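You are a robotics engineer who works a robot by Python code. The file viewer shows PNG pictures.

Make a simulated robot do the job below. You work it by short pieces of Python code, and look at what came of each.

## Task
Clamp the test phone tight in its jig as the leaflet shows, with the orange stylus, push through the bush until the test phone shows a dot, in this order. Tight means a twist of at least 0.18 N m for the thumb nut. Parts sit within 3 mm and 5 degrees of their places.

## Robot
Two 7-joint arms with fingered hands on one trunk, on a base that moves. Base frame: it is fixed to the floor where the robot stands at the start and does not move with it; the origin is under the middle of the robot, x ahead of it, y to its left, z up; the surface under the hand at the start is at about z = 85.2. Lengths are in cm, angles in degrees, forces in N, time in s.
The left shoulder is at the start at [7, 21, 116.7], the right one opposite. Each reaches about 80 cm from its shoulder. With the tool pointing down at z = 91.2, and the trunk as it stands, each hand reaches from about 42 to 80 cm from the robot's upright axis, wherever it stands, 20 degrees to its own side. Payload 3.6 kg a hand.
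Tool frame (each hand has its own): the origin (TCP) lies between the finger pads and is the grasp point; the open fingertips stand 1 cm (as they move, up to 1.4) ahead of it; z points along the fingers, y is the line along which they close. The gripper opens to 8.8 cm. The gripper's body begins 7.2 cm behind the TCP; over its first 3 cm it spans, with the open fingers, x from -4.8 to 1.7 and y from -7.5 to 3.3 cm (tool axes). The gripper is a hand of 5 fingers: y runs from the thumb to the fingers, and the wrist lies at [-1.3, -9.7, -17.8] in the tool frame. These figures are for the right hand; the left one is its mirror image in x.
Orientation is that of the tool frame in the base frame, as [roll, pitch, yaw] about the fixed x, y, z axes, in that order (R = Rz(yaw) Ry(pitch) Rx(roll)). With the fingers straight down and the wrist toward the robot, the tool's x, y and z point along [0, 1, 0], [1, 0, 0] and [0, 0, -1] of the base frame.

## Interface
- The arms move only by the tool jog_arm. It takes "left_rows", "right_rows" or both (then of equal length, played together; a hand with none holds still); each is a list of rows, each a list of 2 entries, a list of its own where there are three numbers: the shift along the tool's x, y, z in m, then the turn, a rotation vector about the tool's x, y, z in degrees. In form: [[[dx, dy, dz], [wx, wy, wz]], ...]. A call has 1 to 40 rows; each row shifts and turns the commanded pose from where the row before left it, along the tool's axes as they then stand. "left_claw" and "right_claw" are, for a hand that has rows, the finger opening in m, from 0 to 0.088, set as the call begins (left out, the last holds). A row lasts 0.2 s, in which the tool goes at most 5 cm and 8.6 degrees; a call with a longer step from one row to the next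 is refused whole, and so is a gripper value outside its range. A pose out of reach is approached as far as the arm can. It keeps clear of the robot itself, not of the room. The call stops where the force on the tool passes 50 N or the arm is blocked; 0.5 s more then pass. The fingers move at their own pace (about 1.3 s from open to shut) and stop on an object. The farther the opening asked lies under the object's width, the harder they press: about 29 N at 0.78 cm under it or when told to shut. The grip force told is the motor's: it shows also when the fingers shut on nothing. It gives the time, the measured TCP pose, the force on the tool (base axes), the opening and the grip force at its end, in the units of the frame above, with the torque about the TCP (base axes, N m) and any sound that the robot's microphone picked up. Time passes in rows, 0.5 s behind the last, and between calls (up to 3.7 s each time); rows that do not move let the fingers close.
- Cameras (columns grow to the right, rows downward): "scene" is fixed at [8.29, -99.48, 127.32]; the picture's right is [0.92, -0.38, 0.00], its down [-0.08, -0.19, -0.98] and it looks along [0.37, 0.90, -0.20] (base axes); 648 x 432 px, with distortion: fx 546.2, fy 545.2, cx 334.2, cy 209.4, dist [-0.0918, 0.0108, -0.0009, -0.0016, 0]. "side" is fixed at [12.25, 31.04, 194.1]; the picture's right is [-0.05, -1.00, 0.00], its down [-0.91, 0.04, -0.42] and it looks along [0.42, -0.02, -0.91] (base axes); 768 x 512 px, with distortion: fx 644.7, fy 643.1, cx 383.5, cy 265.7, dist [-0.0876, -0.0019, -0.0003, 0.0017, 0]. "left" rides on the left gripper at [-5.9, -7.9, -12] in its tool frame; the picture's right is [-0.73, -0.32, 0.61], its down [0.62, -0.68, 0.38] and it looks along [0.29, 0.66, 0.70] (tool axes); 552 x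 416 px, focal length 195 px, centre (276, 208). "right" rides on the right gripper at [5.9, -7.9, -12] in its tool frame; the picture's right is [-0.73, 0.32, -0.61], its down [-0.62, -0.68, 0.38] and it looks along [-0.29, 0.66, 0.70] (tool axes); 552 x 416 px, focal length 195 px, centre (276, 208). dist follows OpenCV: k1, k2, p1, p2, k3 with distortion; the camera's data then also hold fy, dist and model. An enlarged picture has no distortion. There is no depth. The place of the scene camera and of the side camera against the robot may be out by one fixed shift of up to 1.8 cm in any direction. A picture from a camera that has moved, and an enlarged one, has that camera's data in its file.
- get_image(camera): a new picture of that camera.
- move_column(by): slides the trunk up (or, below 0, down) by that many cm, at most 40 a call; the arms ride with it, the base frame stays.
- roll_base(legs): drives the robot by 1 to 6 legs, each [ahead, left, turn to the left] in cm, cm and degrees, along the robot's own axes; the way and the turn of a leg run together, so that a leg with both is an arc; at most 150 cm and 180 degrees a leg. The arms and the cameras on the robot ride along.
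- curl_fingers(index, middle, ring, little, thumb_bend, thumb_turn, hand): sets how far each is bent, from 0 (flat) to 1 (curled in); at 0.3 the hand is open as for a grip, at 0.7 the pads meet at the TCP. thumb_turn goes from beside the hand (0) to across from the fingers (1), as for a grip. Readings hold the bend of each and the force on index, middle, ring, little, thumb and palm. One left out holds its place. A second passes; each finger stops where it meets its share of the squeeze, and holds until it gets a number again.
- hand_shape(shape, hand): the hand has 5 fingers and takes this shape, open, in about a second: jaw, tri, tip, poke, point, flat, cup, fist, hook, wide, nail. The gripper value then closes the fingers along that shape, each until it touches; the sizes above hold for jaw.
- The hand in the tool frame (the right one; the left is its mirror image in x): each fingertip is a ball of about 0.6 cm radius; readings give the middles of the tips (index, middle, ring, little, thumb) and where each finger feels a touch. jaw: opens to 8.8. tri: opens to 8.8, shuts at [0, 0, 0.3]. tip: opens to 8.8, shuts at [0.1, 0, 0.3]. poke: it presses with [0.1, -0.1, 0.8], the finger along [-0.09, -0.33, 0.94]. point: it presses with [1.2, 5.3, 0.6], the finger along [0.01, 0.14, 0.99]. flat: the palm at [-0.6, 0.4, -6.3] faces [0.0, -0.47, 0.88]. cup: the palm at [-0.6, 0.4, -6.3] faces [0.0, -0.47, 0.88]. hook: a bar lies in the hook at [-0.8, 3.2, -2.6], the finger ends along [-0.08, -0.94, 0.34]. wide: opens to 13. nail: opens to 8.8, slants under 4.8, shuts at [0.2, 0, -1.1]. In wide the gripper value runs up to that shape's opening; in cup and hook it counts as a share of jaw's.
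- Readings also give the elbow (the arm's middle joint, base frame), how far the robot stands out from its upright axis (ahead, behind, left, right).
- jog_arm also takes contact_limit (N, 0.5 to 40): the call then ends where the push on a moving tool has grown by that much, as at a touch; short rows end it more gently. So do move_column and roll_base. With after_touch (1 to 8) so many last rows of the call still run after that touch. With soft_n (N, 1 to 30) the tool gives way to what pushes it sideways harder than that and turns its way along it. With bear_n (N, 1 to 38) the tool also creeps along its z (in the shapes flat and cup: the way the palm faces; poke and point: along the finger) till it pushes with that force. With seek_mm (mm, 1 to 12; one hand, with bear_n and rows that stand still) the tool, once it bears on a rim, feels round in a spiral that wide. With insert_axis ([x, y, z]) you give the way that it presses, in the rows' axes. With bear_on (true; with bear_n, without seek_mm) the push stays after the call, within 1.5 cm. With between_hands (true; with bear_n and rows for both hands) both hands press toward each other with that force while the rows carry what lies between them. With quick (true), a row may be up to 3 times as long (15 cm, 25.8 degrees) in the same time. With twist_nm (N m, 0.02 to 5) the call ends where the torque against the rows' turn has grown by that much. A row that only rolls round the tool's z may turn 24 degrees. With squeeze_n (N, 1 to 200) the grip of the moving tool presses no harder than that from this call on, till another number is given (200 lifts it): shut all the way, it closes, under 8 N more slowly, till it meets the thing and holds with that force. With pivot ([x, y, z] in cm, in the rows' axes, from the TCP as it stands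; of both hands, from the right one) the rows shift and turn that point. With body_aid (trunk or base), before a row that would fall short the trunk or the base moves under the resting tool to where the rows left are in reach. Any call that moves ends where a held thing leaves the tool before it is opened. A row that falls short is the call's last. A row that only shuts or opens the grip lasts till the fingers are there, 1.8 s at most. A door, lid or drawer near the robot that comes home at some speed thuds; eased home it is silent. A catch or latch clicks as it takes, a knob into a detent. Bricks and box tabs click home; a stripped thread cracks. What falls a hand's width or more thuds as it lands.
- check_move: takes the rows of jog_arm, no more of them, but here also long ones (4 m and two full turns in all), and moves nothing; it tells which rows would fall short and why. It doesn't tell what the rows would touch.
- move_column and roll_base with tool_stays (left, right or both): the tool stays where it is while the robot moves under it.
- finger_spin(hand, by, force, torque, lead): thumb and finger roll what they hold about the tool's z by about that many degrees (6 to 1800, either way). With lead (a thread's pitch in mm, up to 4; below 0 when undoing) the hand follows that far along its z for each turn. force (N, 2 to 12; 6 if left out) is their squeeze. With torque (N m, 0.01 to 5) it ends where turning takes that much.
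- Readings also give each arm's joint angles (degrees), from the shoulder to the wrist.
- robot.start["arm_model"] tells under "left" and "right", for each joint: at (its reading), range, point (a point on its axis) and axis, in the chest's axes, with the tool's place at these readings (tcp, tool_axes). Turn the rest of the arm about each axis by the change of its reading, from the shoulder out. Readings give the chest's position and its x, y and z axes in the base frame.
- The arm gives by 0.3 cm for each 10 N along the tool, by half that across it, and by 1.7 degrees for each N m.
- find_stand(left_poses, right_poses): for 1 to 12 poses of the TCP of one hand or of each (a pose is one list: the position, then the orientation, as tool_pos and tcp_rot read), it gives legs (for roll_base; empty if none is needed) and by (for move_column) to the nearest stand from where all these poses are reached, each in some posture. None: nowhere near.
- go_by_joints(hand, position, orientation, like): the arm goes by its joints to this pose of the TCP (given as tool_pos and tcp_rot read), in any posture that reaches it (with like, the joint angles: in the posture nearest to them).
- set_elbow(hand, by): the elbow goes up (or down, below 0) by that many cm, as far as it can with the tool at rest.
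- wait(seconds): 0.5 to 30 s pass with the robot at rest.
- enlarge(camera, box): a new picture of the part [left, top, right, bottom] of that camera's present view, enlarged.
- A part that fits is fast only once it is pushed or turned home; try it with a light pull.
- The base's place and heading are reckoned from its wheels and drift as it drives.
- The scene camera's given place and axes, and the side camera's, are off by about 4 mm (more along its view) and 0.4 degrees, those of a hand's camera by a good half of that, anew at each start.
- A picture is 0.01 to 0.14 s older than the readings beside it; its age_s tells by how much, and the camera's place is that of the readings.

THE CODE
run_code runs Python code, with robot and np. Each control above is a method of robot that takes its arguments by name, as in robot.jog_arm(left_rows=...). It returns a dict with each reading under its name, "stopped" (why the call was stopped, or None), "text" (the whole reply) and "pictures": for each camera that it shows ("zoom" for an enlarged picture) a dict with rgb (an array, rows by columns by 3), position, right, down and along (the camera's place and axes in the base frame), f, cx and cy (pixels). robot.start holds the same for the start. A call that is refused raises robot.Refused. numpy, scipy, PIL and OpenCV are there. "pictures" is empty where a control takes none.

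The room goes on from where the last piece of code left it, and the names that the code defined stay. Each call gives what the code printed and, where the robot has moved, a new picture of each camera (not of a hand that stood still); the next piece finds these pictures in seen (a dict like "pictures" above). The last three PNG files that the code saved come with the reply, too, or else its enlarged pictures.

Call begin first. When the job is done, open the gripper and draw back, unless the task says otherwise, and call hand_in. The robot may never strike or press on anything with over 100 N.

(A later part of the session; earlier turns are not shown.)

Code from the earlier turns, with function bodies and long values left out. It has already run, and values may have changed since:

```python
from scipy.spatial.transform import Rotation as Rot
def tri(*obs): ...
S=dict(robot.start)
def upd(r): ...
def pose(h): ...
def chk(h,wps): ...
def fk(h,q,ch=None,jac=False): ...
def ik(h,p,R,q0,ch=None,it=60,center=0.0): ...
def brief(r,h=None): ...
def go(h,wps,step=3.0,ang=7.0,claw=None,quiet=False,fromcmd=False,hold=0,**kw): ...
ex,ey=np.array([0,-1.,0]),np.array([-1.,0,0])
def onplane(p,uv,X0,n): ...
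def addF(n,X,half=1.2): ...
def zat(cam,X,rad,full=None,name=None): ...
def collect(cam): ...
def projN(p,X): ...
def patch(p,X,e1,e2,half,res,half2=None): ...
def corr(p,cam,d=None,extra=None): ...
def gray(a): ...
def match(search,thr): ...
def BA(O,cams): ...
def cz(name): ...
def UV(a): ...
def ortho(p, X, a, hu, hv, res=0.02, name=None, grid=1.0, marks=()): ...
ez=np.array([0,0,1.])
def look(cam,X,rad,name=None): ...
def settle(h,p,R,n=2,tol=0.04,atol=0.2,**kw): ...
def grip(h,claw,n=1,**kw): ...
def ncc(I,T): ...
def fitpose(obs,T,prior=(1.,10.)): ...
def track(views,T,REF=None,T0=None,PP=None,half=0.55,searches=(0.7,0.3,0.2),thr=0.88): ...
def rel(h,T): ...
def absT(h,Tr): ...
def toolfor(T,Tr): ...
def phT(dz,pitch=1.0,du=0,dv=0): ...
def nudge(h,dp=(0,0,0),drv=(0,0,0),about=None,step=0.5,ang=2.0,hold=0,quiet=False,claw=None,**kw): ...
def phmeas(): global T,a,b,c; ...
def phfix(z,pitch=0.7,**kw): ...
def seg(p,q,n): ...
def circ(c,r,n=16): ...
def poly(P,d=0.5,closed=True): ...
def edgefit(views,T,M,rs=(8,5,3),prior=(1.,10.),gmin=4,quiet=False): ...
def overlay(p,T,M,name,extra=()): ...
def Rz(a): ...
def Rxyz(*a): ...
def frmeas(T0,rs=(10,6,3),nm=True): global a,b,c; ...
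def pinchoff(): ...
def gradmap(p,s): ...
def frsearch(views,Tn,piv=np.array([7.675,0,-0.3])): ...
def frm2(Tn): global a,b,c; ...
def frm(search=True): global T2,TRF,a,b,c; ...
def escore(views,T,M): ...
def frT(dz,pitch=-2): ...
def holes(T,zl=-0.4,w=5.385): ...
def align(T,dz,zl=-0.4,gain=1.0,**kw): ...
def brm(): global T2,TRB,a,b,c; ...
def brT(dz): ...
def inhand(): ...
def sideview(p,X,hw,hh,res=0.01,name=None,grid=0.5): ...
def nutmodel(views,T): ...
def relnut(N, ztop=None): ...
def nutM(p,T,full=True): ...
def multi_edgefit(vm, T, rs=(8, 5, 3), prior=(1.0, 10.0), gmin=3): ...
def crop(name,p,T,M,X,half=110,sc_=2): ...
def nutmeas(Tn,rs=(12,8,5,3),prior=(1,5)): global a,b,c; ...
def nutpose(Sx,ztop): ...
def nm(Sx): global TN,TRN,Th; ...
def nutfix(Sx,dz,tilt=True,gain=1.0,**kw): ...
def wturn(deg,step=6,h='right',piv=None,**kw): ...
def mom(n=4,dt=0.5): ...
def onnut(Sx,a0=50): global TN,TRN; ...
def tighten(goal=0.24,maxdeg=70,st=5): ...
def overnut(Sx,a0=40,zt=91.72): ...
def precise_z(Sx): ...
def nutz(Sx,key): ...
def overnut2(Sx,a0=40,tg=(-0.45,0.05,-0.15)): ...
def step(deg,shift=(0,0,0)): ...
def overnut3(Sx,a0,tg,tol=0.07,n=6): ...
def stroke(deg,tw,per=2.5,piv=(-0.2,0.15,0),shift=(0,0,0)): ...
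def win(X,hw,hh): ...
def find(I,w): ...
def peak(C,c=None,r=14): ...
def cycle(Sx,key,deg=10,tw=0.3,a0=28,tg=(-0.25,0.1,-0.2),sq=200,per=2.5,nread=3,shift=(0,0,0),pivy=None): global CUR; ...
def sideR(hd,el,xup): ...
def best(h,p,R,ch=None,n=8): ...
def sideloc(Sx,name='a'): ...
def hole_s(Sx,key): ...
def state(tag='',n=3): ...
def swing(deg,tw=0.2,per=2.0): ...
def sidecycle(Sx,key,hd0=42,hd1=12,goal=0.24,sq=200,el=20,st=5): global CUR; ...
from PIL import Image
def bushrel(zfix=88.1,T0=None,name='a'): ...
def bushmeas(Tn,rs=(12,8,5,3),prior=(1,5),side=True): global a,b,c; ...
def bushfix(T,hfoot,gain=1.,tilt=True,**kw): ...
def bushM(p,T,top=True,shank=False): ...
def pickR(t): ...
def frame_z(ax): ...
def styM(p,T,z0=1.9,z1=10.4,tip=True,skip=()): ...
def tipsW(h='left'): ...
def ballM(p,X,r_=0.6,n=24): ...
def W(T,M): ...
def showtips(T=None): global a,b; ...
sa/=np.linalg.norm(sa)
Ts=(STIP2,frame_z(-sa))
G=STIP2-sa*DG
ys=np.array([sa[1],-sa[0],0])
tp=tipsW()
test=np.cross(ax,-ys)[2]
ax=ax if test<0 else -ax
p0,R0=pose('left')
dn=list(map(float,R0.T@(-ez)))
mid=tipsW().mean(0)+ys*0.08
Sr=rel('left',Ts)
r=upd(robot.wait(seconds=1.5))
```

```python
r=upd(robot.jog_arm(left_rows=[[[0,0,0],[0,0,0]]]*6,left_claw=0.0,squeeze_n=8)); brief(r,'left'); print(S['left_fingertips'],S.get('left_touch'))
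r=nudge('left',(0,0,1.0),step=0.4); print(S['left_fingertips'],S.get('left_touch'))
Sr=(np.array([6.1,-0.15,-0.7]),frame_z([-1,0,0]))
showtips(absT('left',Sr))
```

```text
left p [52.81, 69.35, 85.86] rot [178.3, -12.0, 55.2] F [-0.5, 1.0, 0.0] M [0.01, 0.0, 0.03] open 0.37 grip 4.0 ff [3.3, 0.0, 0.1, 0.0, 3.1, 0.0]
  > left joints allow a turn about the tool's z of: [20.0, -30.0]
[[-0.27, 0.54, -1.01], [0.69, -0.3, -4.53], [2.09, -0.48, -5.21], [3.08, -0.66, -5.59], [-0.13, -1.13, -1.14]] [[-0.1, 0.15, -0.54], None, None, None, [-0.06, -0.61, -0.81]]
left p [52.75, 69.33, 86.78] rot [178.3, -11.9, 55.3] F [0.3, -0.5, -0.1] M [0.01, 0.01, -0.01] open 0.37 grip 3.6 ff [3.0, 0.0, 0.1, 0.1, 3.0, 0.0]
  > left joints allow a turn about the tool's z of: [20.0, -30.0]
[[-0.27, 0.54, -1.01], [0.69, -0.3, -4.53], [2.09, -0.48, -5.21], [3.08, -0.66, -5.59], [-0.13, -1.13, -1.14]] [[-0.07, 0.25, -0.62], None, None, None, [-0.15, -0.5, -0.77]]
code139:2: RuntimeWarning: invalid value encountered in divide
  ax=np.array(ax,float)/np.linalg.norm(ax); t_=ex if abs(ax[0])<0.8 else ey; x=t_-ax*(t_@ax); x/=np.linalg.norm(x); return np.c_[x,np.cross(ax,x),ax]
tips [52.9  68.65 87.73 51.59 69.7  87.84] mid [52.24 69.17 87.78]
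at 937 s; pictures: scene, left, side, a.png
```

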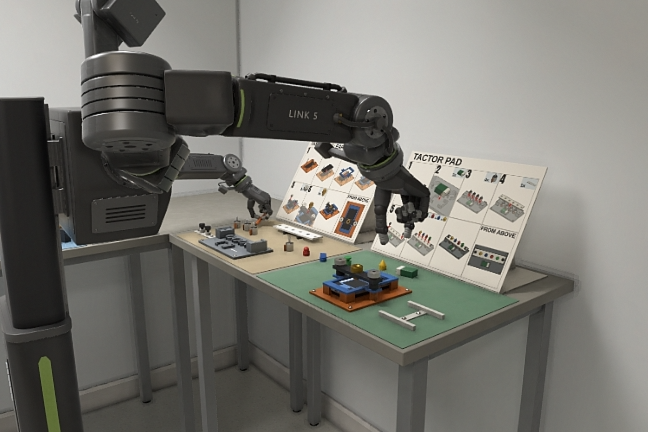

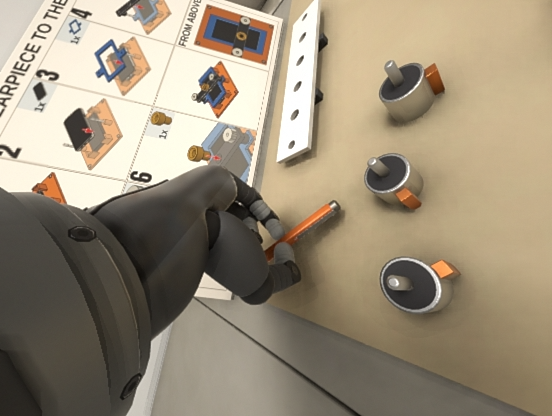

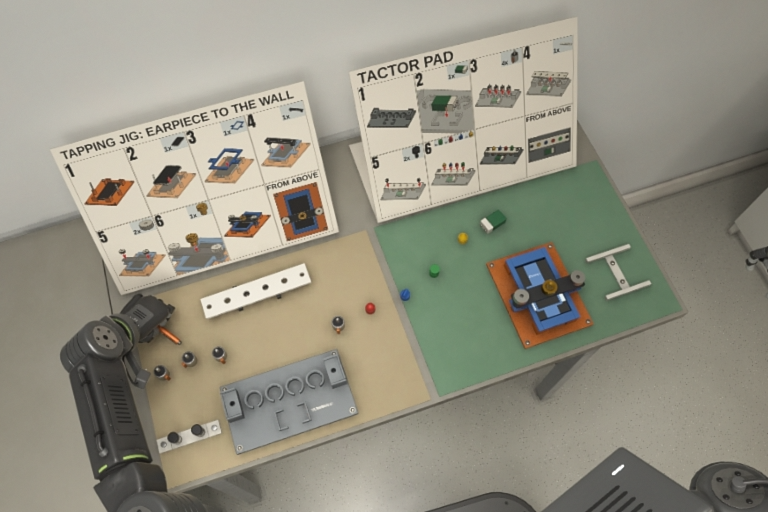

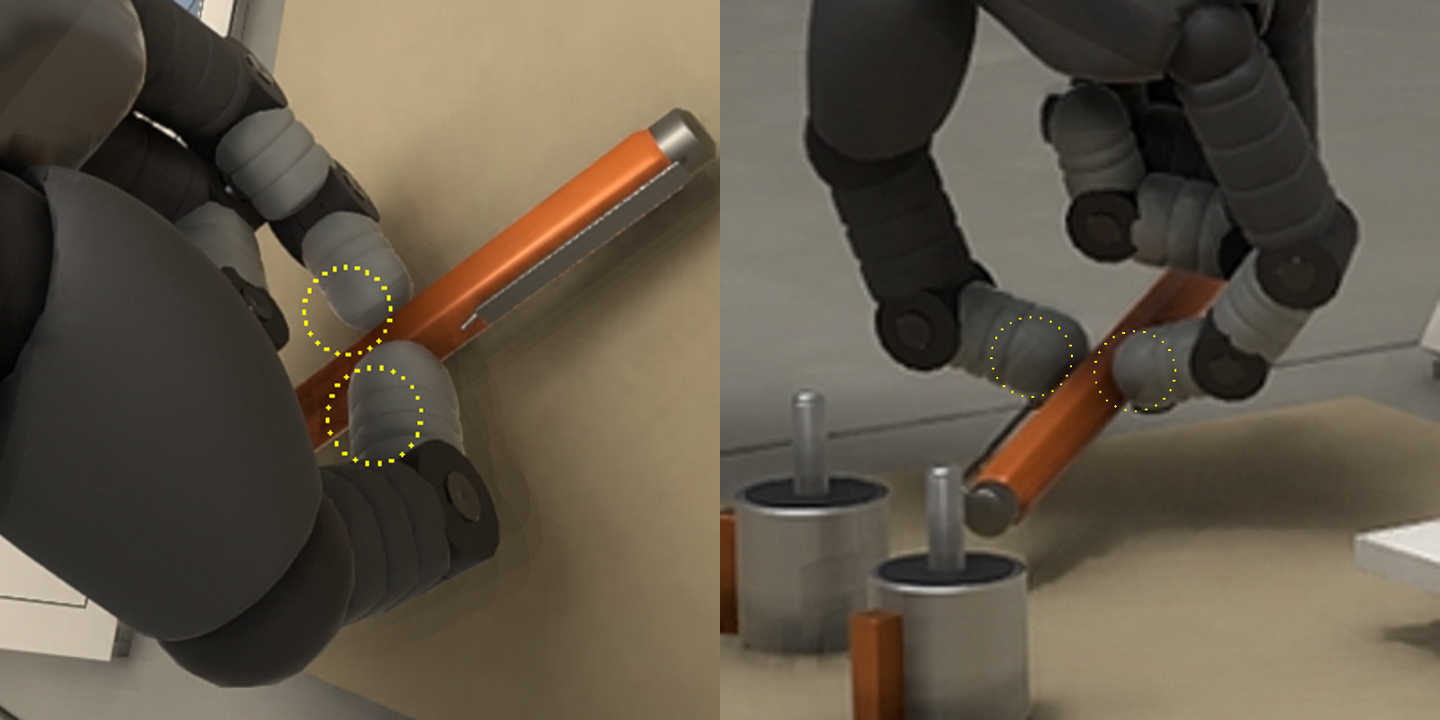

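```python
def frame_z(ax):
    ax=np.array(ax,float)/np.linalg.norm(ax); t_=np.array([1.,0,0]) if abs(ax[0])<0.8 else np.array([0,1.,0]); x=t_-ax*(t_@ax); x/=np.linalg.norm(x); return np.c_[x,np.cross(ax,x),ax]
print(ex,ey)
def lcam(name=None):
    p_=robot.enlarge(camera='left',box=[230,150,390,270])['pictures']['zoom']
    if name: Image.fromarray(p_['rgb']).save(name+'.png')
    return p_
L0=lcam()
for i in range(3):
    r=upd(robot.wait(seconds=3)); print(S['left_opening'],S['left_gripper_force'],S['left_finger forces'],S.get('left_touch'))
r=upd(robot.jog_arm(left_rows=[[[0,0,0],[0,0,0]]]*8,left_claw=0.0,squeeze_n=10)); brief(r,'left'); print(S['left_fingertips'],S.get('left_touch'))
L1=lcam()
Image.fromarray(np.hstack([L0['rgb'],L1['rgb']])).save('a.png')
```

```text
[ 0. -1.  0.] [-1.  0.  0.]
0.37 3.3 [3.2, 0.0, 0.0, 0.0, 3.0, 0.0] [[-0.11, 0.18, -0.56], None, None, None, [-0.11, -0.53, -0.75]]
0.33 3.4 [3.1, 0.0, 0.0, 0.0, 3.0, 0.1] [[-0.12, 0.26, -0.72], None, None, None, [-0.08, -0.67, -0.74]]
0.33 3.8 [3.2, 0.0, 0.0, 0.0, 3.0, 0.1] [[-0.12, 0.17, -0.72], None, None, None, [-0.08, -0.62, -0.77]]
left p [52.77, 69.36, 86.78] rot [178.2, -12.0, 55.2] F [-0.1, -0.6, -0.4] M [-0.06, -0.02, -0.03] open 0.28 grip 4.2 ff [4.2, 0.0, 0.0, 0.0, 4.5, 0.0]
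  > left joints allow a turn about the tool's z of: [20.0, -30.0]
[[-0.27, 0.54, -1.01], [0.73, -0.23, -4.72], [2.09, -0.48, -5.21], [3.04, -0.66, -5.69], [-0.13, -1.04, -1.13]] [[-0.11, 0.21, -0.61], None, None, None, [-0.07, -0.64, -0.78]]
at 948 s; pictures: scene, side, a.png
```

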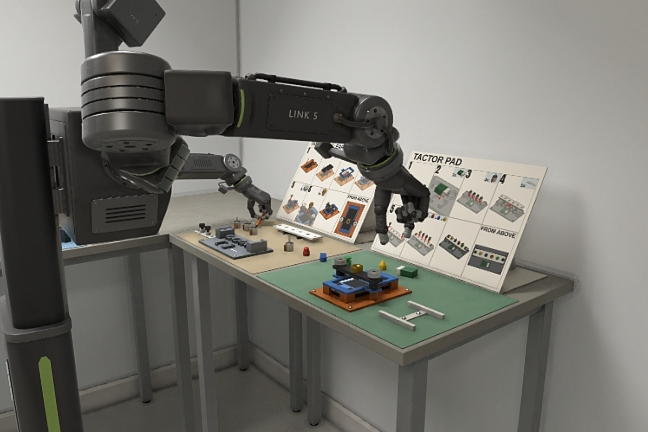

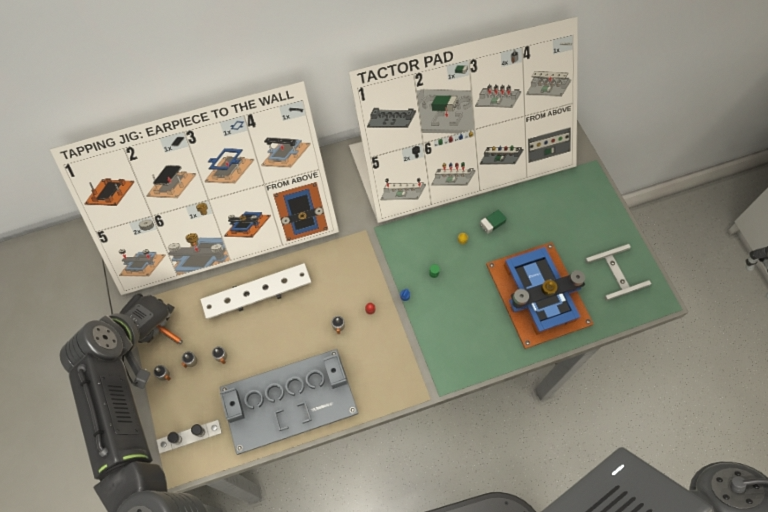

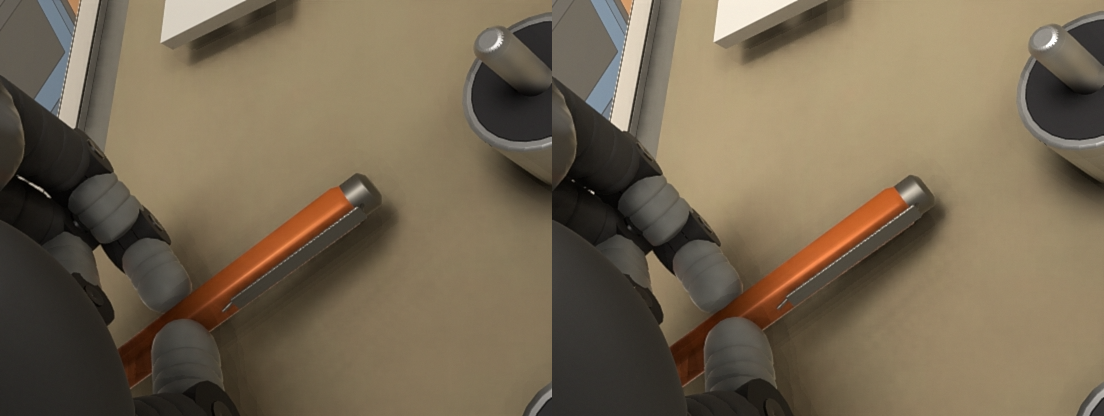

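```python
for i in range(2):
    r=upd(robot.jog_arm(left_rows=[[[0,0,0],[0,0,0]]]*6,left_claw=0.0,squeeze_n=10)); print(S['left_opening'],S['left_gripper_force'],S['left_finger forces'],S.get('left_touch'))
L2=lcam()
Image.fromarray(np.hstack([L1['rgb'],L2['rgb']])).save('c.png')
Sr=(np.array([6.2,-0.2,-0.9]),frame_z([-1,0,0.03]))
Tn=absT('left',Sr)
s1=look('side',Tn[0]+Tn[1][:,2]*6,6); s2=look('scene',Tn[0]+Tn[1][:,2]*6,6)
overlay(s1,Tn,styM(s1,Tn),'a'); overlay(s2,Tn,styM(s2,Tn),'b')
```

```text
0.28 4.6 [4.3, 0.0, 0.0, 0.0, 4.5, 0.1] [[-0.09, 0.17, -0.62], None, None, None, [-0.03, -0.62, -0.6]]
0.28 4.7 [4.2, 0.1, 0.0, 0.0, 4.4, 0.0] [[-0.09, 0.27, -0.63], None, None, None, [-0.13, -0.63, -0.72]]
at 950 s; pictures: scene, side, c.png, a.png, b.png
```

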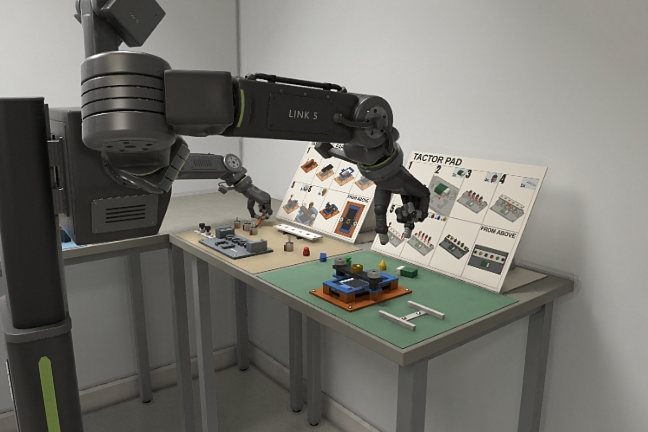

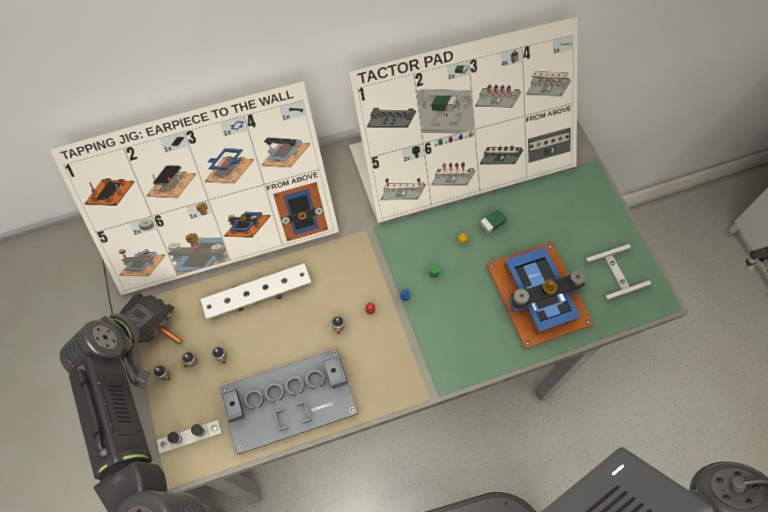

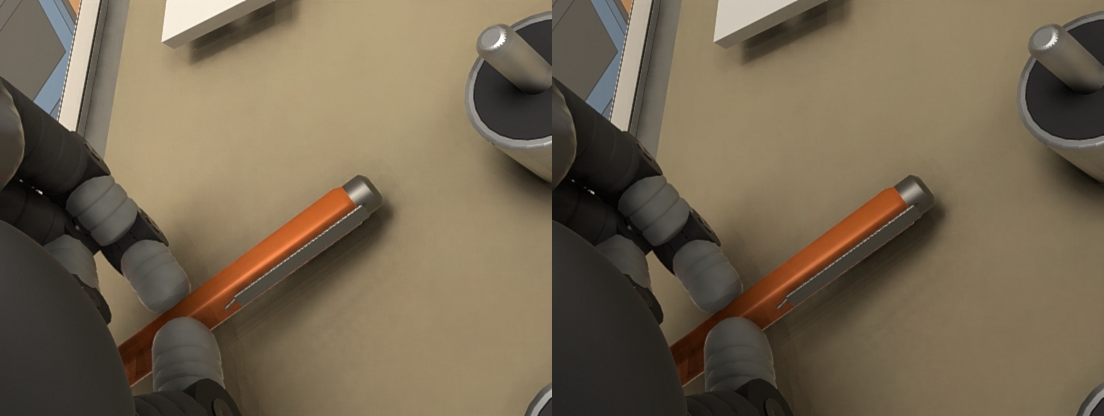

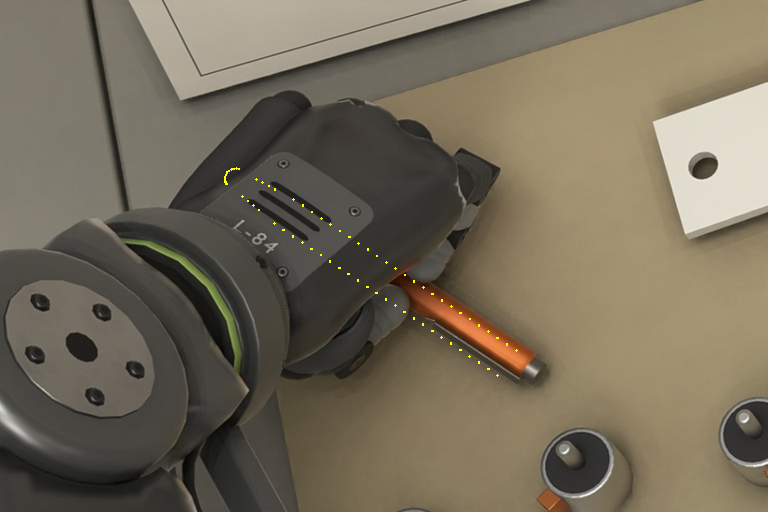

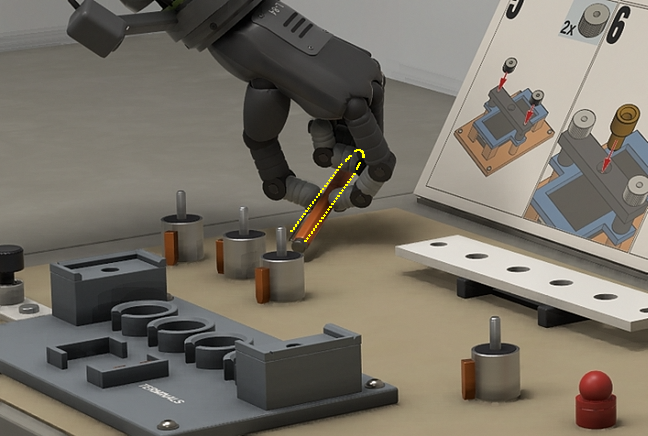

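```python
p0,R0=pose('left')
WP=[(p0+[-1,-1,8],R0),(np.array([46,52,100.]),sideR(-122,85,0)),(np.array([46,35,102.]),sideR(-118,55,0)),(np.array([49,18,103.]),sideR(-115,25,0)),(np.array([53.5,4,102.5]),sideR(-113,0,0))]
q=np.array(S['left_joint angles'])
for p_,R_ in WP+[(np.array([54.6,0,98.]),sideR(-113,-4,0)),(np.array([54.6,0,94.2]),sideR(-113,5,0))]:
    q,e,m=ik('left',p_,R_,q,center=4,it=60); o=fk('left',q); print(p_.round(0),q.round(0),round(e,2),round(m),'elbow',o[2][3].round(0),'wrist',o[2][5].round(0),'tip',(p_+R_@Sr[0]).round(1))
chk('left',WP)
```

```text
[52. 68. 95.] [ 67.  62. -61.  61. 103. -60. -62.] 0.0 21 elbow [ 15.  61. 112.] wrist [ 42.  72. 112.] tip [54.9 73.3 96.9]
[ 46.  52. 100.] [ 74.  72. -69.  98. 104. -63. -22.] 0.0 18 elbow [ 10.  63. 115.] wrist [ 39.  60. 118.] tip [ 49.1  57.4 100.4]
[ 46.  35. 102.] [ 76.  61. -74. 105. 116. -56.   5.] 0.0 25 elbow [ 16.  61. 114.] wrist [ 43.  49. 116.] tip [48.5 40.  99.2]
[ 49.  18. 103.] [ 66.  40. -72. 100. 124. -40.  18.] 0.0 40 elbow [ 24.  55. 108.] wrist [ 47.  37. 109.] tip [50.3 21.2 97.8]
[ 54.   4. 102.] [ 52.  13. -62.  79. 129. -35.  13.] 0.0 35 elbow [28. 42. 99.] wrist [ 52.  24. 101.] tip [53.7  4.9 96.3]
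[55.  0. 98.] [ 45.   1. -57.  65. 129. -40.   2.] 0.0 24 elbow [28. 36. 97.] wrist [53. 20. 96.] tip [54.6  0.5 91.8]
[55.  0. 94.] [ 47.   2. -61.  63. 125. -39.   1.] 0.0 25 elbow [28. 36. 97.] wrist [53. 20. 94.] tip [55.   1.4 88.1]
every row is in reach
left fingertips at the last pose, as now bent (base frame): [[54.6, 4.6, 102.8], [55.2, 8.4, 101.8], [55.2, 8.9, 100.4], [55.3, 9.4, 99.5], [53.1, 5.3, 102.7]]
at 950 s; pictures: scene, side
```

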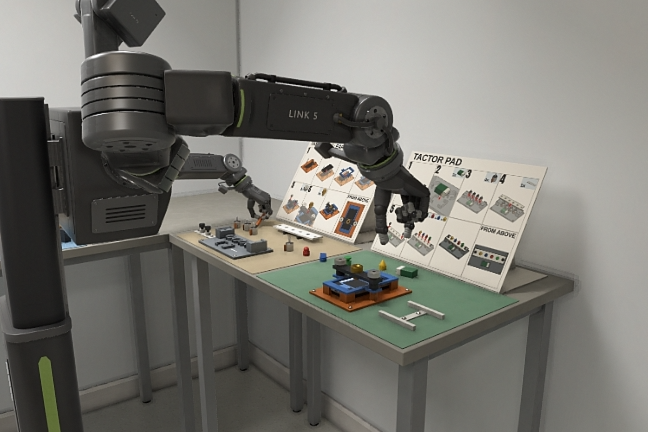

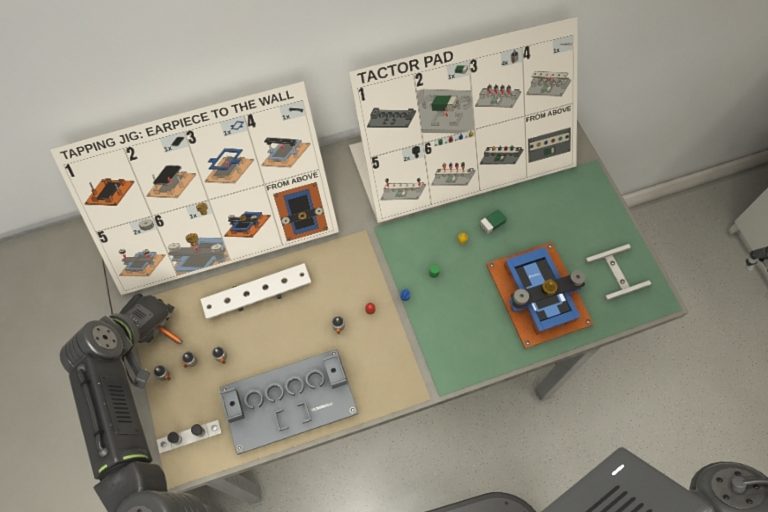

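```python
PICK=pose('left')
WP=[(p0+[-0.5,-0.5,6],R0),(np.array([47,52,94.5]),sideR(-122,85,0)),(np.array([46,35,96.5]),sideR(-118,55,0)),(np.array([48,20,99.]),sideR(-115,28,0))]
for w in WP:
    r=go('left',w,step=1.0,ang=2.5); print(S['left_finger forces'],S['left_joint angles'],S['left_elbow'])
    if r['stopped']: break
L3=lcam(); Image.fromarray(np.hstack([L2['rgb'],L3['rgb']])).save('c.png')
Tn=absT('left',Sr)
s1=look('side',Tn[0]+Tn[1][:,2]*6,6); s2=look('scene',Tn[0]+Tn[1][:,2]*6,6)
overlay(s1,Tn,styM(s1,Tn),'a'); overlay(s2,Tn,styM(s2,Tn),'b')
```

```text
left p [52.35, 68.71, 92.83] rot [178.2, -12.0, 55.2] F [0.4, -0.4, -0.1] M [0.01, -0.01, -0.01] open 0.22 grip 4.8 ff [4.5, 0.1, 0.1, 0.1, 4.1, 0.0]
  > left joints allow a turn about the tool's z of: [20.0, -110.0]
[4.5, 0.1, 0.1, 0.1, 4.1, 0.0] [61.2, 58.8, -53.1, 58.3, 99.0, -61.5, -64.0] [15.88, 60.69, 110.35]
left p [47.1, 52.24, 94.57] rot [180.0, 4.9, 57.9] F [0.8, -0.4, -0.3] M [0.01, -0.01, -0.02] open 0.22 grip 4.0 ff [4.2, 0.0, 0.0, 0.0, 4.1, 0.0]
  > left joints allow a turn about the tool's z of: [40.0, -70.0]
[4.2, 0.0, 0.0, 0.0, 4.1, 0.0] [58.1, 68.4, -57.8, 95.8, 97.8, -60.5, -24.1] [11.29, 62.31, 111.07]
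left p [45.81, 34.89, 96.32] rot [179.9, 34.9, 62.1] F [0.7, -0.1, -0.1] M [0.01, 0.01, -0.02] open 0.22 grip 4.5 ff [5.0, 0.1, 0.1, 0.0, 5.2, 0.0]
  > left joints allow a turn about the tool's z of: [50.0, -130.0]
[5.0, 0.1, 0.1, 0.0, 5.2, 0.0] [55.5, 58.0, -58.1, 104.1, 106.3, -57.8, 3.4] [15.33, 60.49, 108.13]
left p [48.22, 19.94, 99.1] rot [-180.0, 61.9, 64.7] F [0.4, -0.7, 0.0] M [-0.03, 0.02, -0.04] open 0.25 grip 4.7 ff [4.4, 0.0, 0.0, 0.1, 4.5, 0.1]
  > left joints allow a turn about the tool's z of: [70.0, -120.0]
[4.4, 0.0, 0.0, 0.1, 4.5, 0.1] [53.6, 39.9, -59.2, 100.5, 112.4, -47.8, 19.4] [21.94, 54.69, 102.87]
at 964 s; pictures: scene, left, side, c.png, a.png, b.png
```

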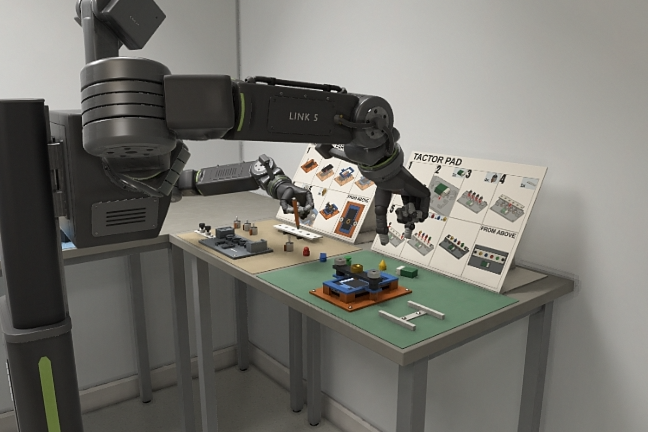

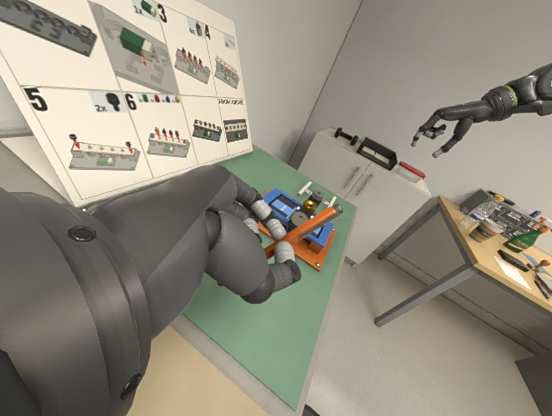

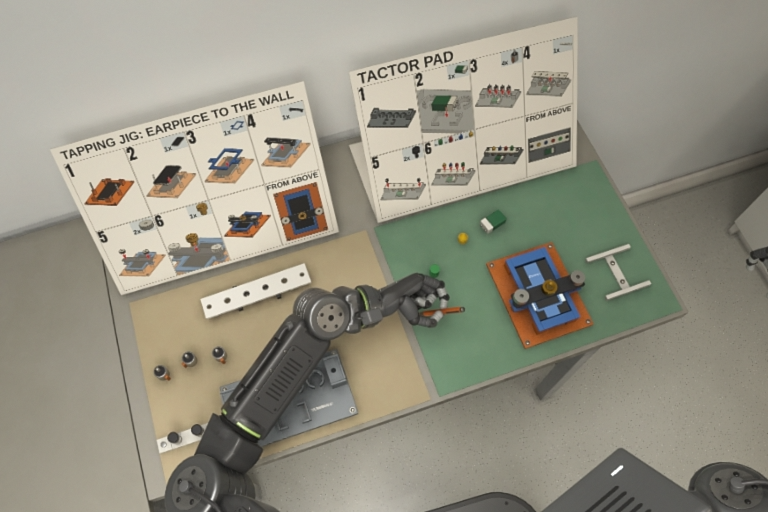

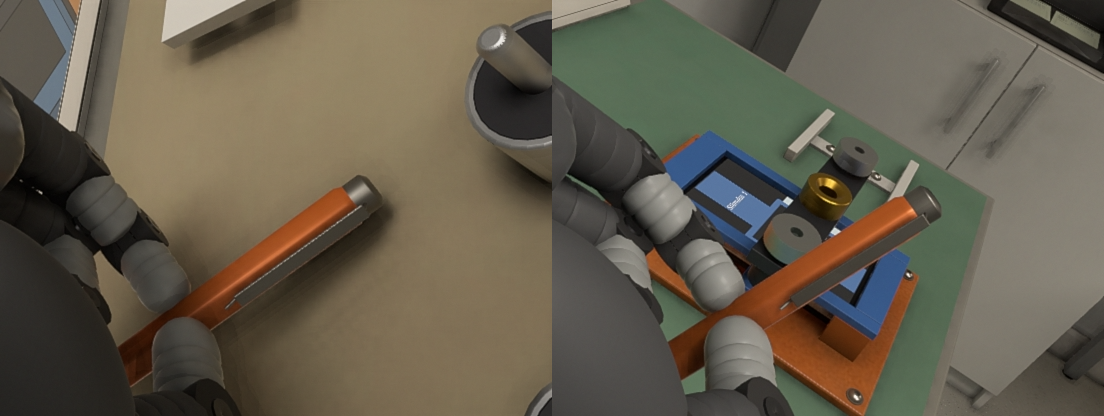

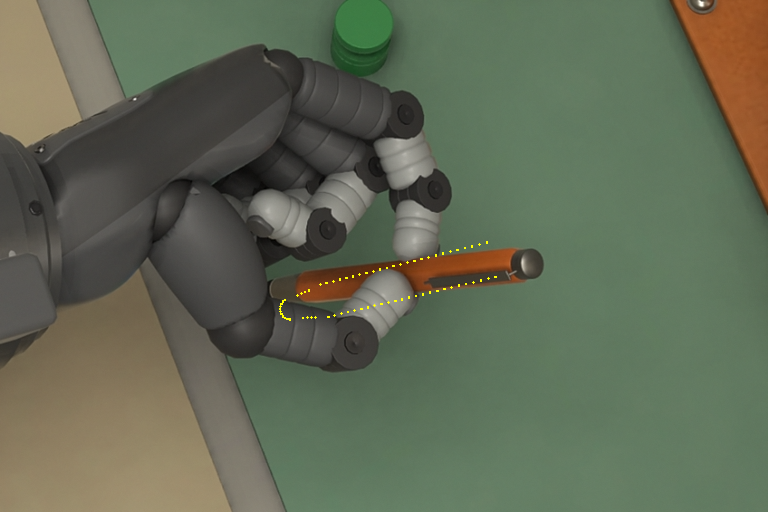

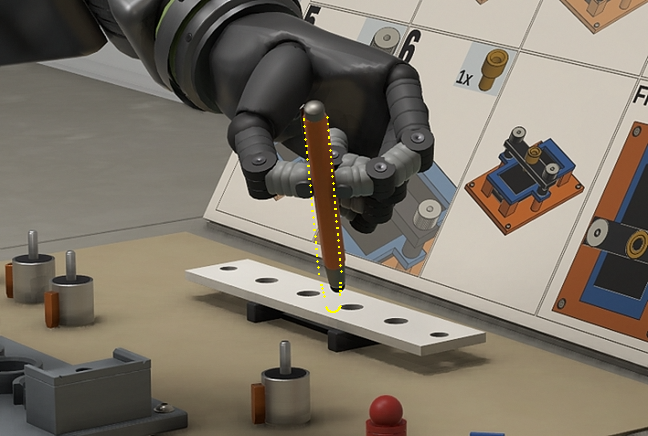

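```python
Eb,r1=tri((s1,(528,263.5)),(s2,(314.5,112))); Ec,r2=tri((s1,(298,288)),(s2,(335,266))); print(Eb,r1,Ec,r2,np.linalg.norm(Eb-Ec))
ax=(Eb-Ec)/np.linalg.norm(Eb-Ec); Tn=(Ec-ax*1.7,frame_z(ax))
def styfit(Tn,views,rs=(8,5,3),prior=(0.4,3),**kw):
    T,e=multi_edgefit([(p_,styM(p_,Tn,**kw)) for p_ in views],Tn,rs=rs,prior=prior); return T,e
T,e=styfit(Tn,[s1,s2],skip=[(5.3,7.2)])
Sr=rel('left',T); print('tip',T[0],'e',e,'in tool',Sr[0],'axis in tool',Sr[1][:,2])
overlay(s1,T,styM(s1,T),'a'); overlay(s2,T,styM(s2,T),'b')
```

```text
[ 47.14  17.93 103.36] [0. 0.] [49.6  23.14 95.93] [0.03 0.03] 9.402973196620831
tip [49.95 23.8  94.79] e 0.38300825148022405 in tool [ 5.8  -0.08 -1.7 ] axis in tool [-0.99 -0.01  0.16]
at 964 s; pictures: a.png, b.png
```

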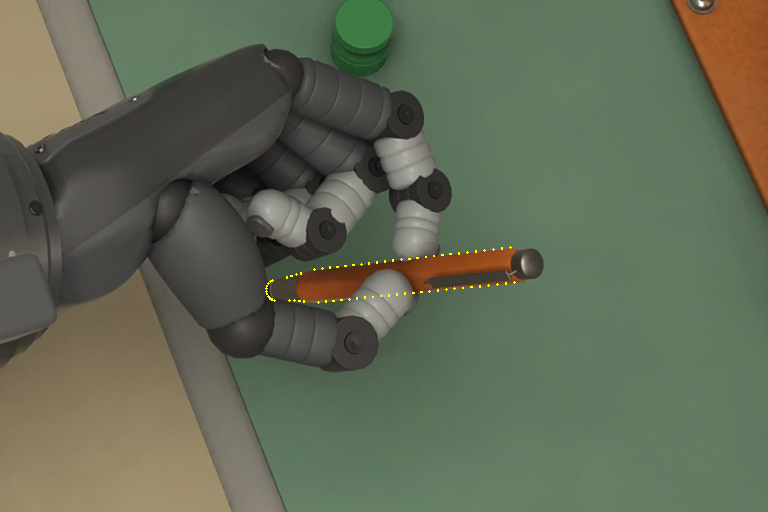

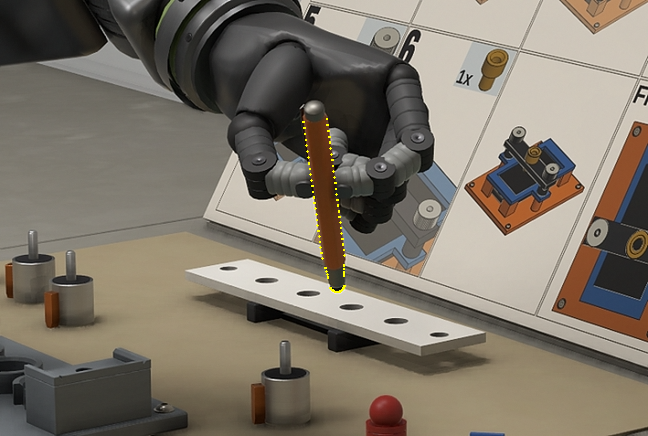

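```python
r=go('left',(np.array([48.5,16,93.0]),sideR(-115,28,0)),step=0.8,ang=2); print(S['left_elbow'])
Tn=absT('left',Sr); s1=look('side',Tn[0]+Tn[1][:,2]*6,6); s2=look('scene',Tn[0]+Tn[1][:,2]*6,6)
T,e=styfit(Tn,[s1,s2],rs=(12,8,5,3),skip=[(5.3,7.2)]); Sr=rel('left',T); print('tip',T[0],'axis',T[1][:,2],'e',e,'in tool',Sr[0],Sr[1][:,2])
def graspR(T,roll=0):
    z=-T[1][:,2]; y=ez-z*(ez@z); y/=np.linalg.norm(y); R=np.c_[np.cross(y,z),y,z]
    return R@Rot.from_euler('z',roll,degrees=True).as_matrix()
for roll in(-30,-15,0,15,30):
    RG=graspR(T,roll); out=[]
    for back in(0,10):
        q,e,m=ik('right',T[0]+T[1][:,2]*(10+back),RG,[90,50,-100,120,70,-30,20],center=6,it=90); out.append((q.round(0).tolist(),round(e,2),round(m),fk('right',q)[2][3].round(0).tolist()))
    print(roll,out)
r=upd(robot.hand_shape(shape='tri',hand='right')); r=grip('right',0.9,n=8); r=grip('right',2.4,n=5)
overlay(s1,T,styM(s1,T),'a'); overlay(s2,T,styM(s2,T),'b')
```

```text
left p [48.42, 16.1, 93.0] rot [-179.9, 62.2, 65.2] F [0.5, -0.7, 0.1] M [0.02, -0.04, 0.01] open 0.23 grip 4.2 ff [4.7, 0.1, 0.0, 0.1, 4.3, 0.0]
  > left joints allow a turn about the tool's z of: [70.0, -120.0]
[22.27, 51.63, 99.76]
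tip [50.01 19.99 88.62] axis [-0.24 -0.54  0.81] e 0.5181092732633252 in tool [ 5.83 -0.19 -1.67] [-0.99  0.01  0.15]
-30 [([104.0, 56.0, -128.0, 123.0, 41.0, 8.0, 20.0], np.float64(0.0), 19, [38.0, -28.0, 119.0]), ([84.0, 76.0, -88.0, 133.0, 125.0, -23.0, -60.0], np.float64(0.0), 11, [31.0, -35.0, 116.0])]
-15 [([74.0, 63.0, -95.0, 128.0, 45.0, -8.0, 19.0], np.float64(0.0), 16, [35.0, -31.0, 112.0]), ([93.0, 78.0, -100.0, 138.0, 96.0, -13.0, -21.0], np.float64(0.0), 6, [30.0, -35.0, 116.0])]
0 [([59.0, 63.0, -80.0, 132.0, 19.0, -20.0, 52.0], np.float64(0.0), 12, [34.0, -31.0, 108.0]), ([82.0, 79.0, -89.0, 143.0, 46.0, -17.0, 39.0], np.float64(0.0), 1, [29.0, -36.0, 115.0])]
15 [([53.0, 61.0, -76.0, 136.0, 7.0, -33.0, 72.0], np.float64(0.0), 8, [34.0, -30.0, 107.0]), ([74.0, 79.0, -82.0, 144.0, 26.0, -30.0, 69.0], np.float64(3.43), 0, [29.0, -35.0, 114.0])]
30 [([52.0, 58.0, -76.0, 139.0, 3.0, -48.0, 86.0], np.float64(0.0), 5, [35.0, -29.0, 106.0]), ([71.0, 76.0, -78.0, 144.0, 21.0, -45.0, 86.0], np.float64(7.1), 0, [30.0, -35.0, 114.0])]
right p [48.13, -28.31, 105.85] rot [180.0, -0.4, 109.8] F [-0.2, 0.4, 1.0] M [0.01, -0.01, 0.02] open 0.95 grip 0.1 ff [0.0, 0.0, 0.0, 0.0, 0.0, 0.1]
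  > right joints allow a turn about the tool's z of: [140.0, -60.0]
[[0.66, 1.12, 0.37], [-0.8, 0.96, 0.29], [-2.11, -0.62, -4.71], [-3.0, -0.72, -5.2], [0.04, -1.07, 0.19]]
right p [48.13, -28.29, 105.85] rot [180.0, -0.4, 109.8] F [-0.1, 0.1, 0.5] M [0.01, 0.02, -0.01] open 2.33 grip 0.0 ff [0.1, 0.0, 0.1, 0.0, 0.0, 0.1]
  > right joints allow a turn about the tool's z of: [140.0, -60.0]
[[0.73, 1.68, 0.32], [-0.75, 1.78, 0.33], [-2.11, -0.62, -4.71], [-3.0, -0.72, -5.2], [0.08, -1.79, 0.18]]
at 973 s; pictures: scene, right, left, side, a.png, b.png
```

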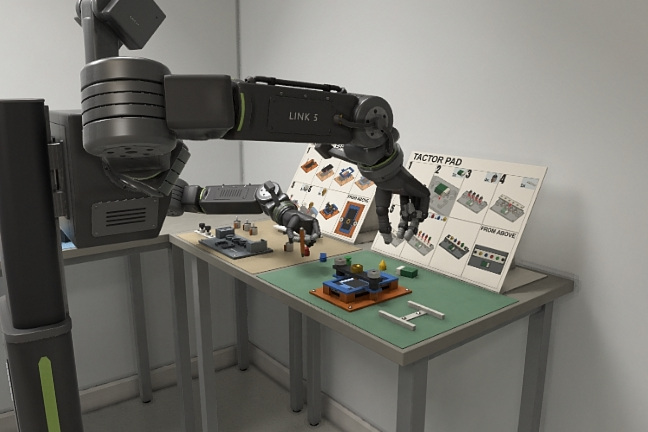

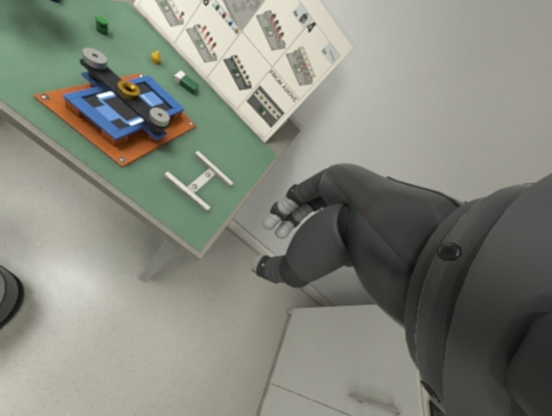

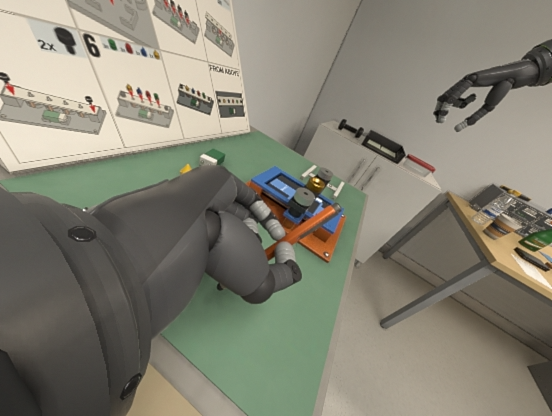

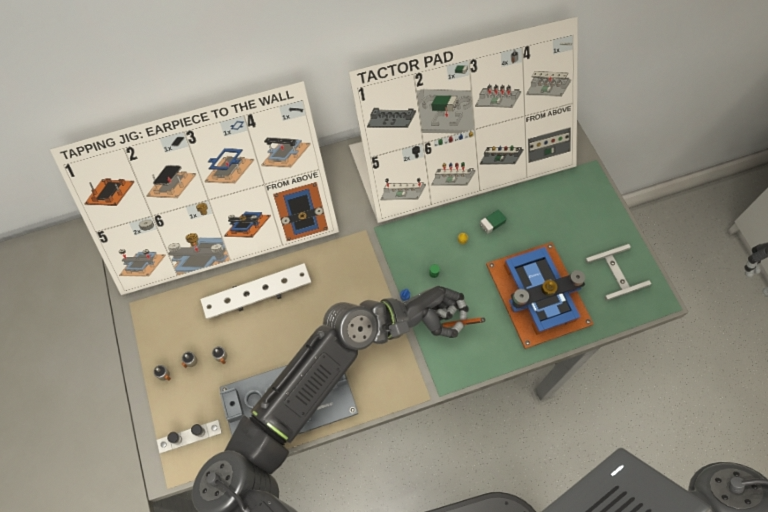

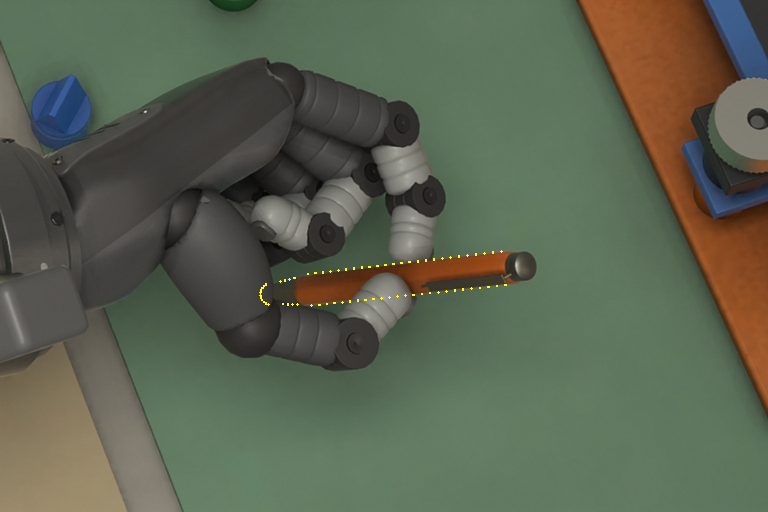

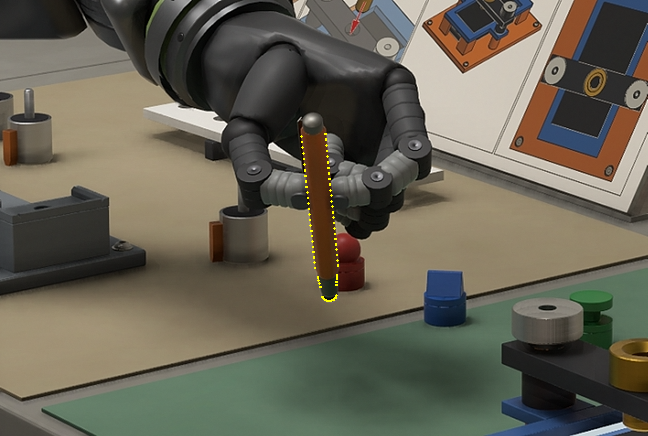

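```python
pL,RL=pose('left'); Rrel=RL.T@graspR(T,40)
qL0=np.array(S['left_joint angles']); res=[]
for tipxy in [(50,19),(51,16),(53,17)]:
  for hd in(-125,-115,-105):
    for el in(12,20,28):
      for ro in(-30,-15,0,15):
        R_=sideR(hd,el,0); axw=-(R_@Sr[1][:,2]); R_=Rot.from_rotvec(axw*ro,degrees=True).as_matrix()@R_
        p_=np.r_[tipxy,89.5]-R_@Sr[0]
        ql,e1,m1=ik('left',p_,R_,qL0,center=5,it=40); o=fk('left',ql)
        Tt=(p_+R_@Sr[0],R_@Sr[1]); RG=R_@Rrel
        qr,e2,m2=ik('right',Tt[0]+Tt[1][:,2]*10,RG,[70,55,-85,125,30,-35,60],center=5,it=40)
        qr2,e3,m3=ik('right',Tt[0]+Tt[1][:,2]*16,RG,qr,center=5,it=40)
        low=(p_+R_@np.array([4.8,2,-5]))[2]
        if e1+e2+e3<0.3: res.append((round(min(m1,m2,m3)),tipxy,hd,el,ro,round(m1),round(m2),round(m3),'wristL',o[2][5].round(0).tolist(),'elbL',round(o[2][3][2]),'low',round(low,1),qr.round(0).tolist()))
res.sort(key=lambda r:-r[0])
for r_ in [x for x in res if x[9][2]>=96][:14]: print(r_)
```

```text
(17, (53, 17), -105, 20, -30, 36, 21, 17, 'wristL', [39.0, 28.0, 96.0], 'elbL', 90, 'low', np.float64(91.9), [91.0, 63.0, -105.0, 123.0, 63.0, -13.0, 26.0])
(16, (53, 17), -105, 12, -15, 44, 18, 16, 'wristL', [43.0, 32.0, 96.0], 'elbL', 97, 'low', np.float64(91.4), [83.0, 58.0, -90.0, 126.0, 51.0, -38.0, 50.0])
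(13, (51, 16), -105, 20, -30, 32, 16, 13, 'wristL', [37.0, 27.0, 96.0], 'elbL', 89, 'low', np.float64(91.9), [88.0, 67.0, -102.0, 128.0, 59.0, -15.0, 28.0])
(12, (53, 17), -105, 12, 0, 46, 15, 12, 'wristL', [48.0, 34.0, 97.0], 'elbL', 97, 'low', np.float64(91.2), [78.0, 55.0, -84.0, 129.0, 42.0, -52.0, 69.0])
(12, (53, 17), -105, 20, -15, 42, 16, 12, 'wristL', [43.0, 31.0, 98.0], 'elbL', 99, 'low', np.float64(91.8), [74.0, 64.0, -87.0, 128.0, 41.0, -28.0, 55.0])
(11, (50, 19), -105, 20, -30, 29, 15, 11, 'wristL', [36.0, 30.0, 96.0], 'elbL', 90, 'low', np.float64(91.9), [81.0, 62.0, -95.0, 129.0, 47.0, -21.0, 40.0])
(11, (51, 16), -105, 12, -15, 40, 13, 11, 'wristL', [41.0, 31.0, 96.0], 'elbL', 98, 'low', np.float64(91.4), [81.0, 61.0, -89.0, 131.0, 49.0, -39.0, 52.0])
(11, (53, 17), -105, 12, 15, 27, 13, 11, 'wristL', [53.0, 34.0, 98.0], 'elbL', 99, 'low', np.float64(91.0), [78.0, 52.0, -84.0, 131.0, 38.0, -65.0, 86.0])
(11, (53, 17), -105, 28, -15, 40, 16, 11, 'wristL', [42.0, 30.0, 99.0], 'elbL', 98, 'low', np.float64(92.2), [63.0, 68.0, -81.0, 128.0, 26.0, -18.0, 64.0])
(10, (50, 19), -105, 12, -15, 38, 13, 10, 'wristL', [40.0, 34.0, 96.0], 'elbL', 97, 'low', np.float64(91.4), [80.0, 55.0, -88.0, 131.0, 44.0, -44.0, 58.0])
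(10, (50, 19), -105, 28, -30, 28, 15, 10, 'wristL', [36.0, 30.0, 97.0], 'elbL', 90, 'low', np.float64(92.4), [70.0, 66.0, -90.0, 129.0, 30.0, -11.0, 50.0])
(10, (53, 17), -115, 12, -15, 49, 13, 10, 'wristL', [46.0, 34.0, 96.0], 'elbL', 96, 'low', np.float64(91.4), [77.0, 56.0, -85.0, 131.0, 38.0, -51.0, 66.0])
(10, (53, 17), -105, 28, -30, 34, 21, 10, 'wristL', [39.0, 28.0, 97.0], 'elbL', 90, 'low', np.float64(92.4), [83.0, 67.0, -103.0, 123.0, 42.0, -3.0, 41.0])
(9, (53, 17), -115, 20, -30, 40, 14, 9, 'wristL', [41.0, 31.0, 96.0], 'elbL', 95, 'low', np.float64(91.9), [74.0, 64.0, -87.0, 130.0, 35.0, -29.0, 53.0])
at 973 s; pictures: none, as the robot has not moved
```

```python
R_=sideR(-105,15,0); axw=-(R_@Sr[1][:,2]); RHO=Rot.from_rotvec(axw*-12,degrees=True).as_matrix()@R_
PHO=np.array([53,16.5,90.0])-RHO@Sr[0]
r=go('left',(PHO,RHO),step=0.6,ang=2); print(S['left_elbow'],S['left_joint angles'])
Tn=absT('left',Sr); s1=look('side',Tn[0]+Tn[1][:,2]*6,6); s2=look('scene',Tn[0]+Tn[1][:,2]*6,6)
T,e=styfit(Tn,[s1,s2],rs=(12,8,5,3),skip=[(5.3,7.2)]); Sr=rel('left',T); print('tip',T[0],'axis',T[1][:,2],'e',e,'in tool',Sr[0],Sr[1][:,2])
overlay(s1,T,styM(s1,T),'a'); overlay(s2,T,styM(s2,T),'b')
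RG=pose('left')[1]@Rrel; zz=-T[1][:,2]; rv=np.cross(RG[:,2],zz); RG=Rot.from_rotvec(rv).as_matrix()@RG
PA=T[0]+T[1][:,2]*19
qA,e,m=ik('right',PA,RG,[90,60,-95,130,60,-38,45],center=5,it=90); print(qA,e,m)
q0=np.array(S['right_joint angles'])
for s_ in np.linspace(0,1,7):
    o=fk('right',q0+(qA-q0)*s_); print(round(s_,2),o[0].round(0),'elbow',o[2][3].round(0),'wrist',o[2][5].round(0))
```

```text
left p [52.42, 13.42, 95.22] rot [160.3, 74.7, 66.6] F [-0.3, 0.3, 0.2] M [-0.01, 0.04, 0.0] open 0.34 grip 4.9 ff [4.6, 0.1, 0.0, 0.0, 4.8, 0.1]
  > left joints allow a turn about the tool's z of: [0.0, 0.0]
[21.4, 50.77, 97.97] [44.0, 32.0, -65.0, 99.6, 95.7, -15.3, 33.3]
tip [53.11 16.58 90.09] axis [-0.12 -0.41  0.9 ] e 0.573688521953777 in tool [ 5.79 -0.01 -1.82] [-0.98 -0.    0.18]
[ 94.79  70.84 -89.55 133.29  65.8  -37.31  46.4 ] 1.0893869781756622e-14 10.706510401496644
0.0 [ 48. -28. 106.] elbow [ 11. -38. 125.] wrist [ 39. -33. 124.]
0.17 [ 50. -23. 104.] elbow [ 14. -39. 122.] wrist [ 41. -30. 121.]
0.33 [ 52. -17. 103.] elbow [ 17. -39. 119.] wrist [ 43. -25. 119.]
0.5 [ 54. -11. 103.] elbow [ 21. -39. 118.] wrist [ 44. -21. 118.]
0.67 [ 54.  -4. 104.] elbow [ 25. -37. 117.] wrist [ 45. -16. 118.]
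0.83 [ 53.   3. 106.] elbow [ 30. -35. 117.] wrist [ 45. -10. 119.]
1.0 [ 51.   9. 107.] elbow [ 33. -33. 118.] wrist [ 43.  -6. 119.]
at 976 s; pictures: scene, left, side, a.png, b.png
```

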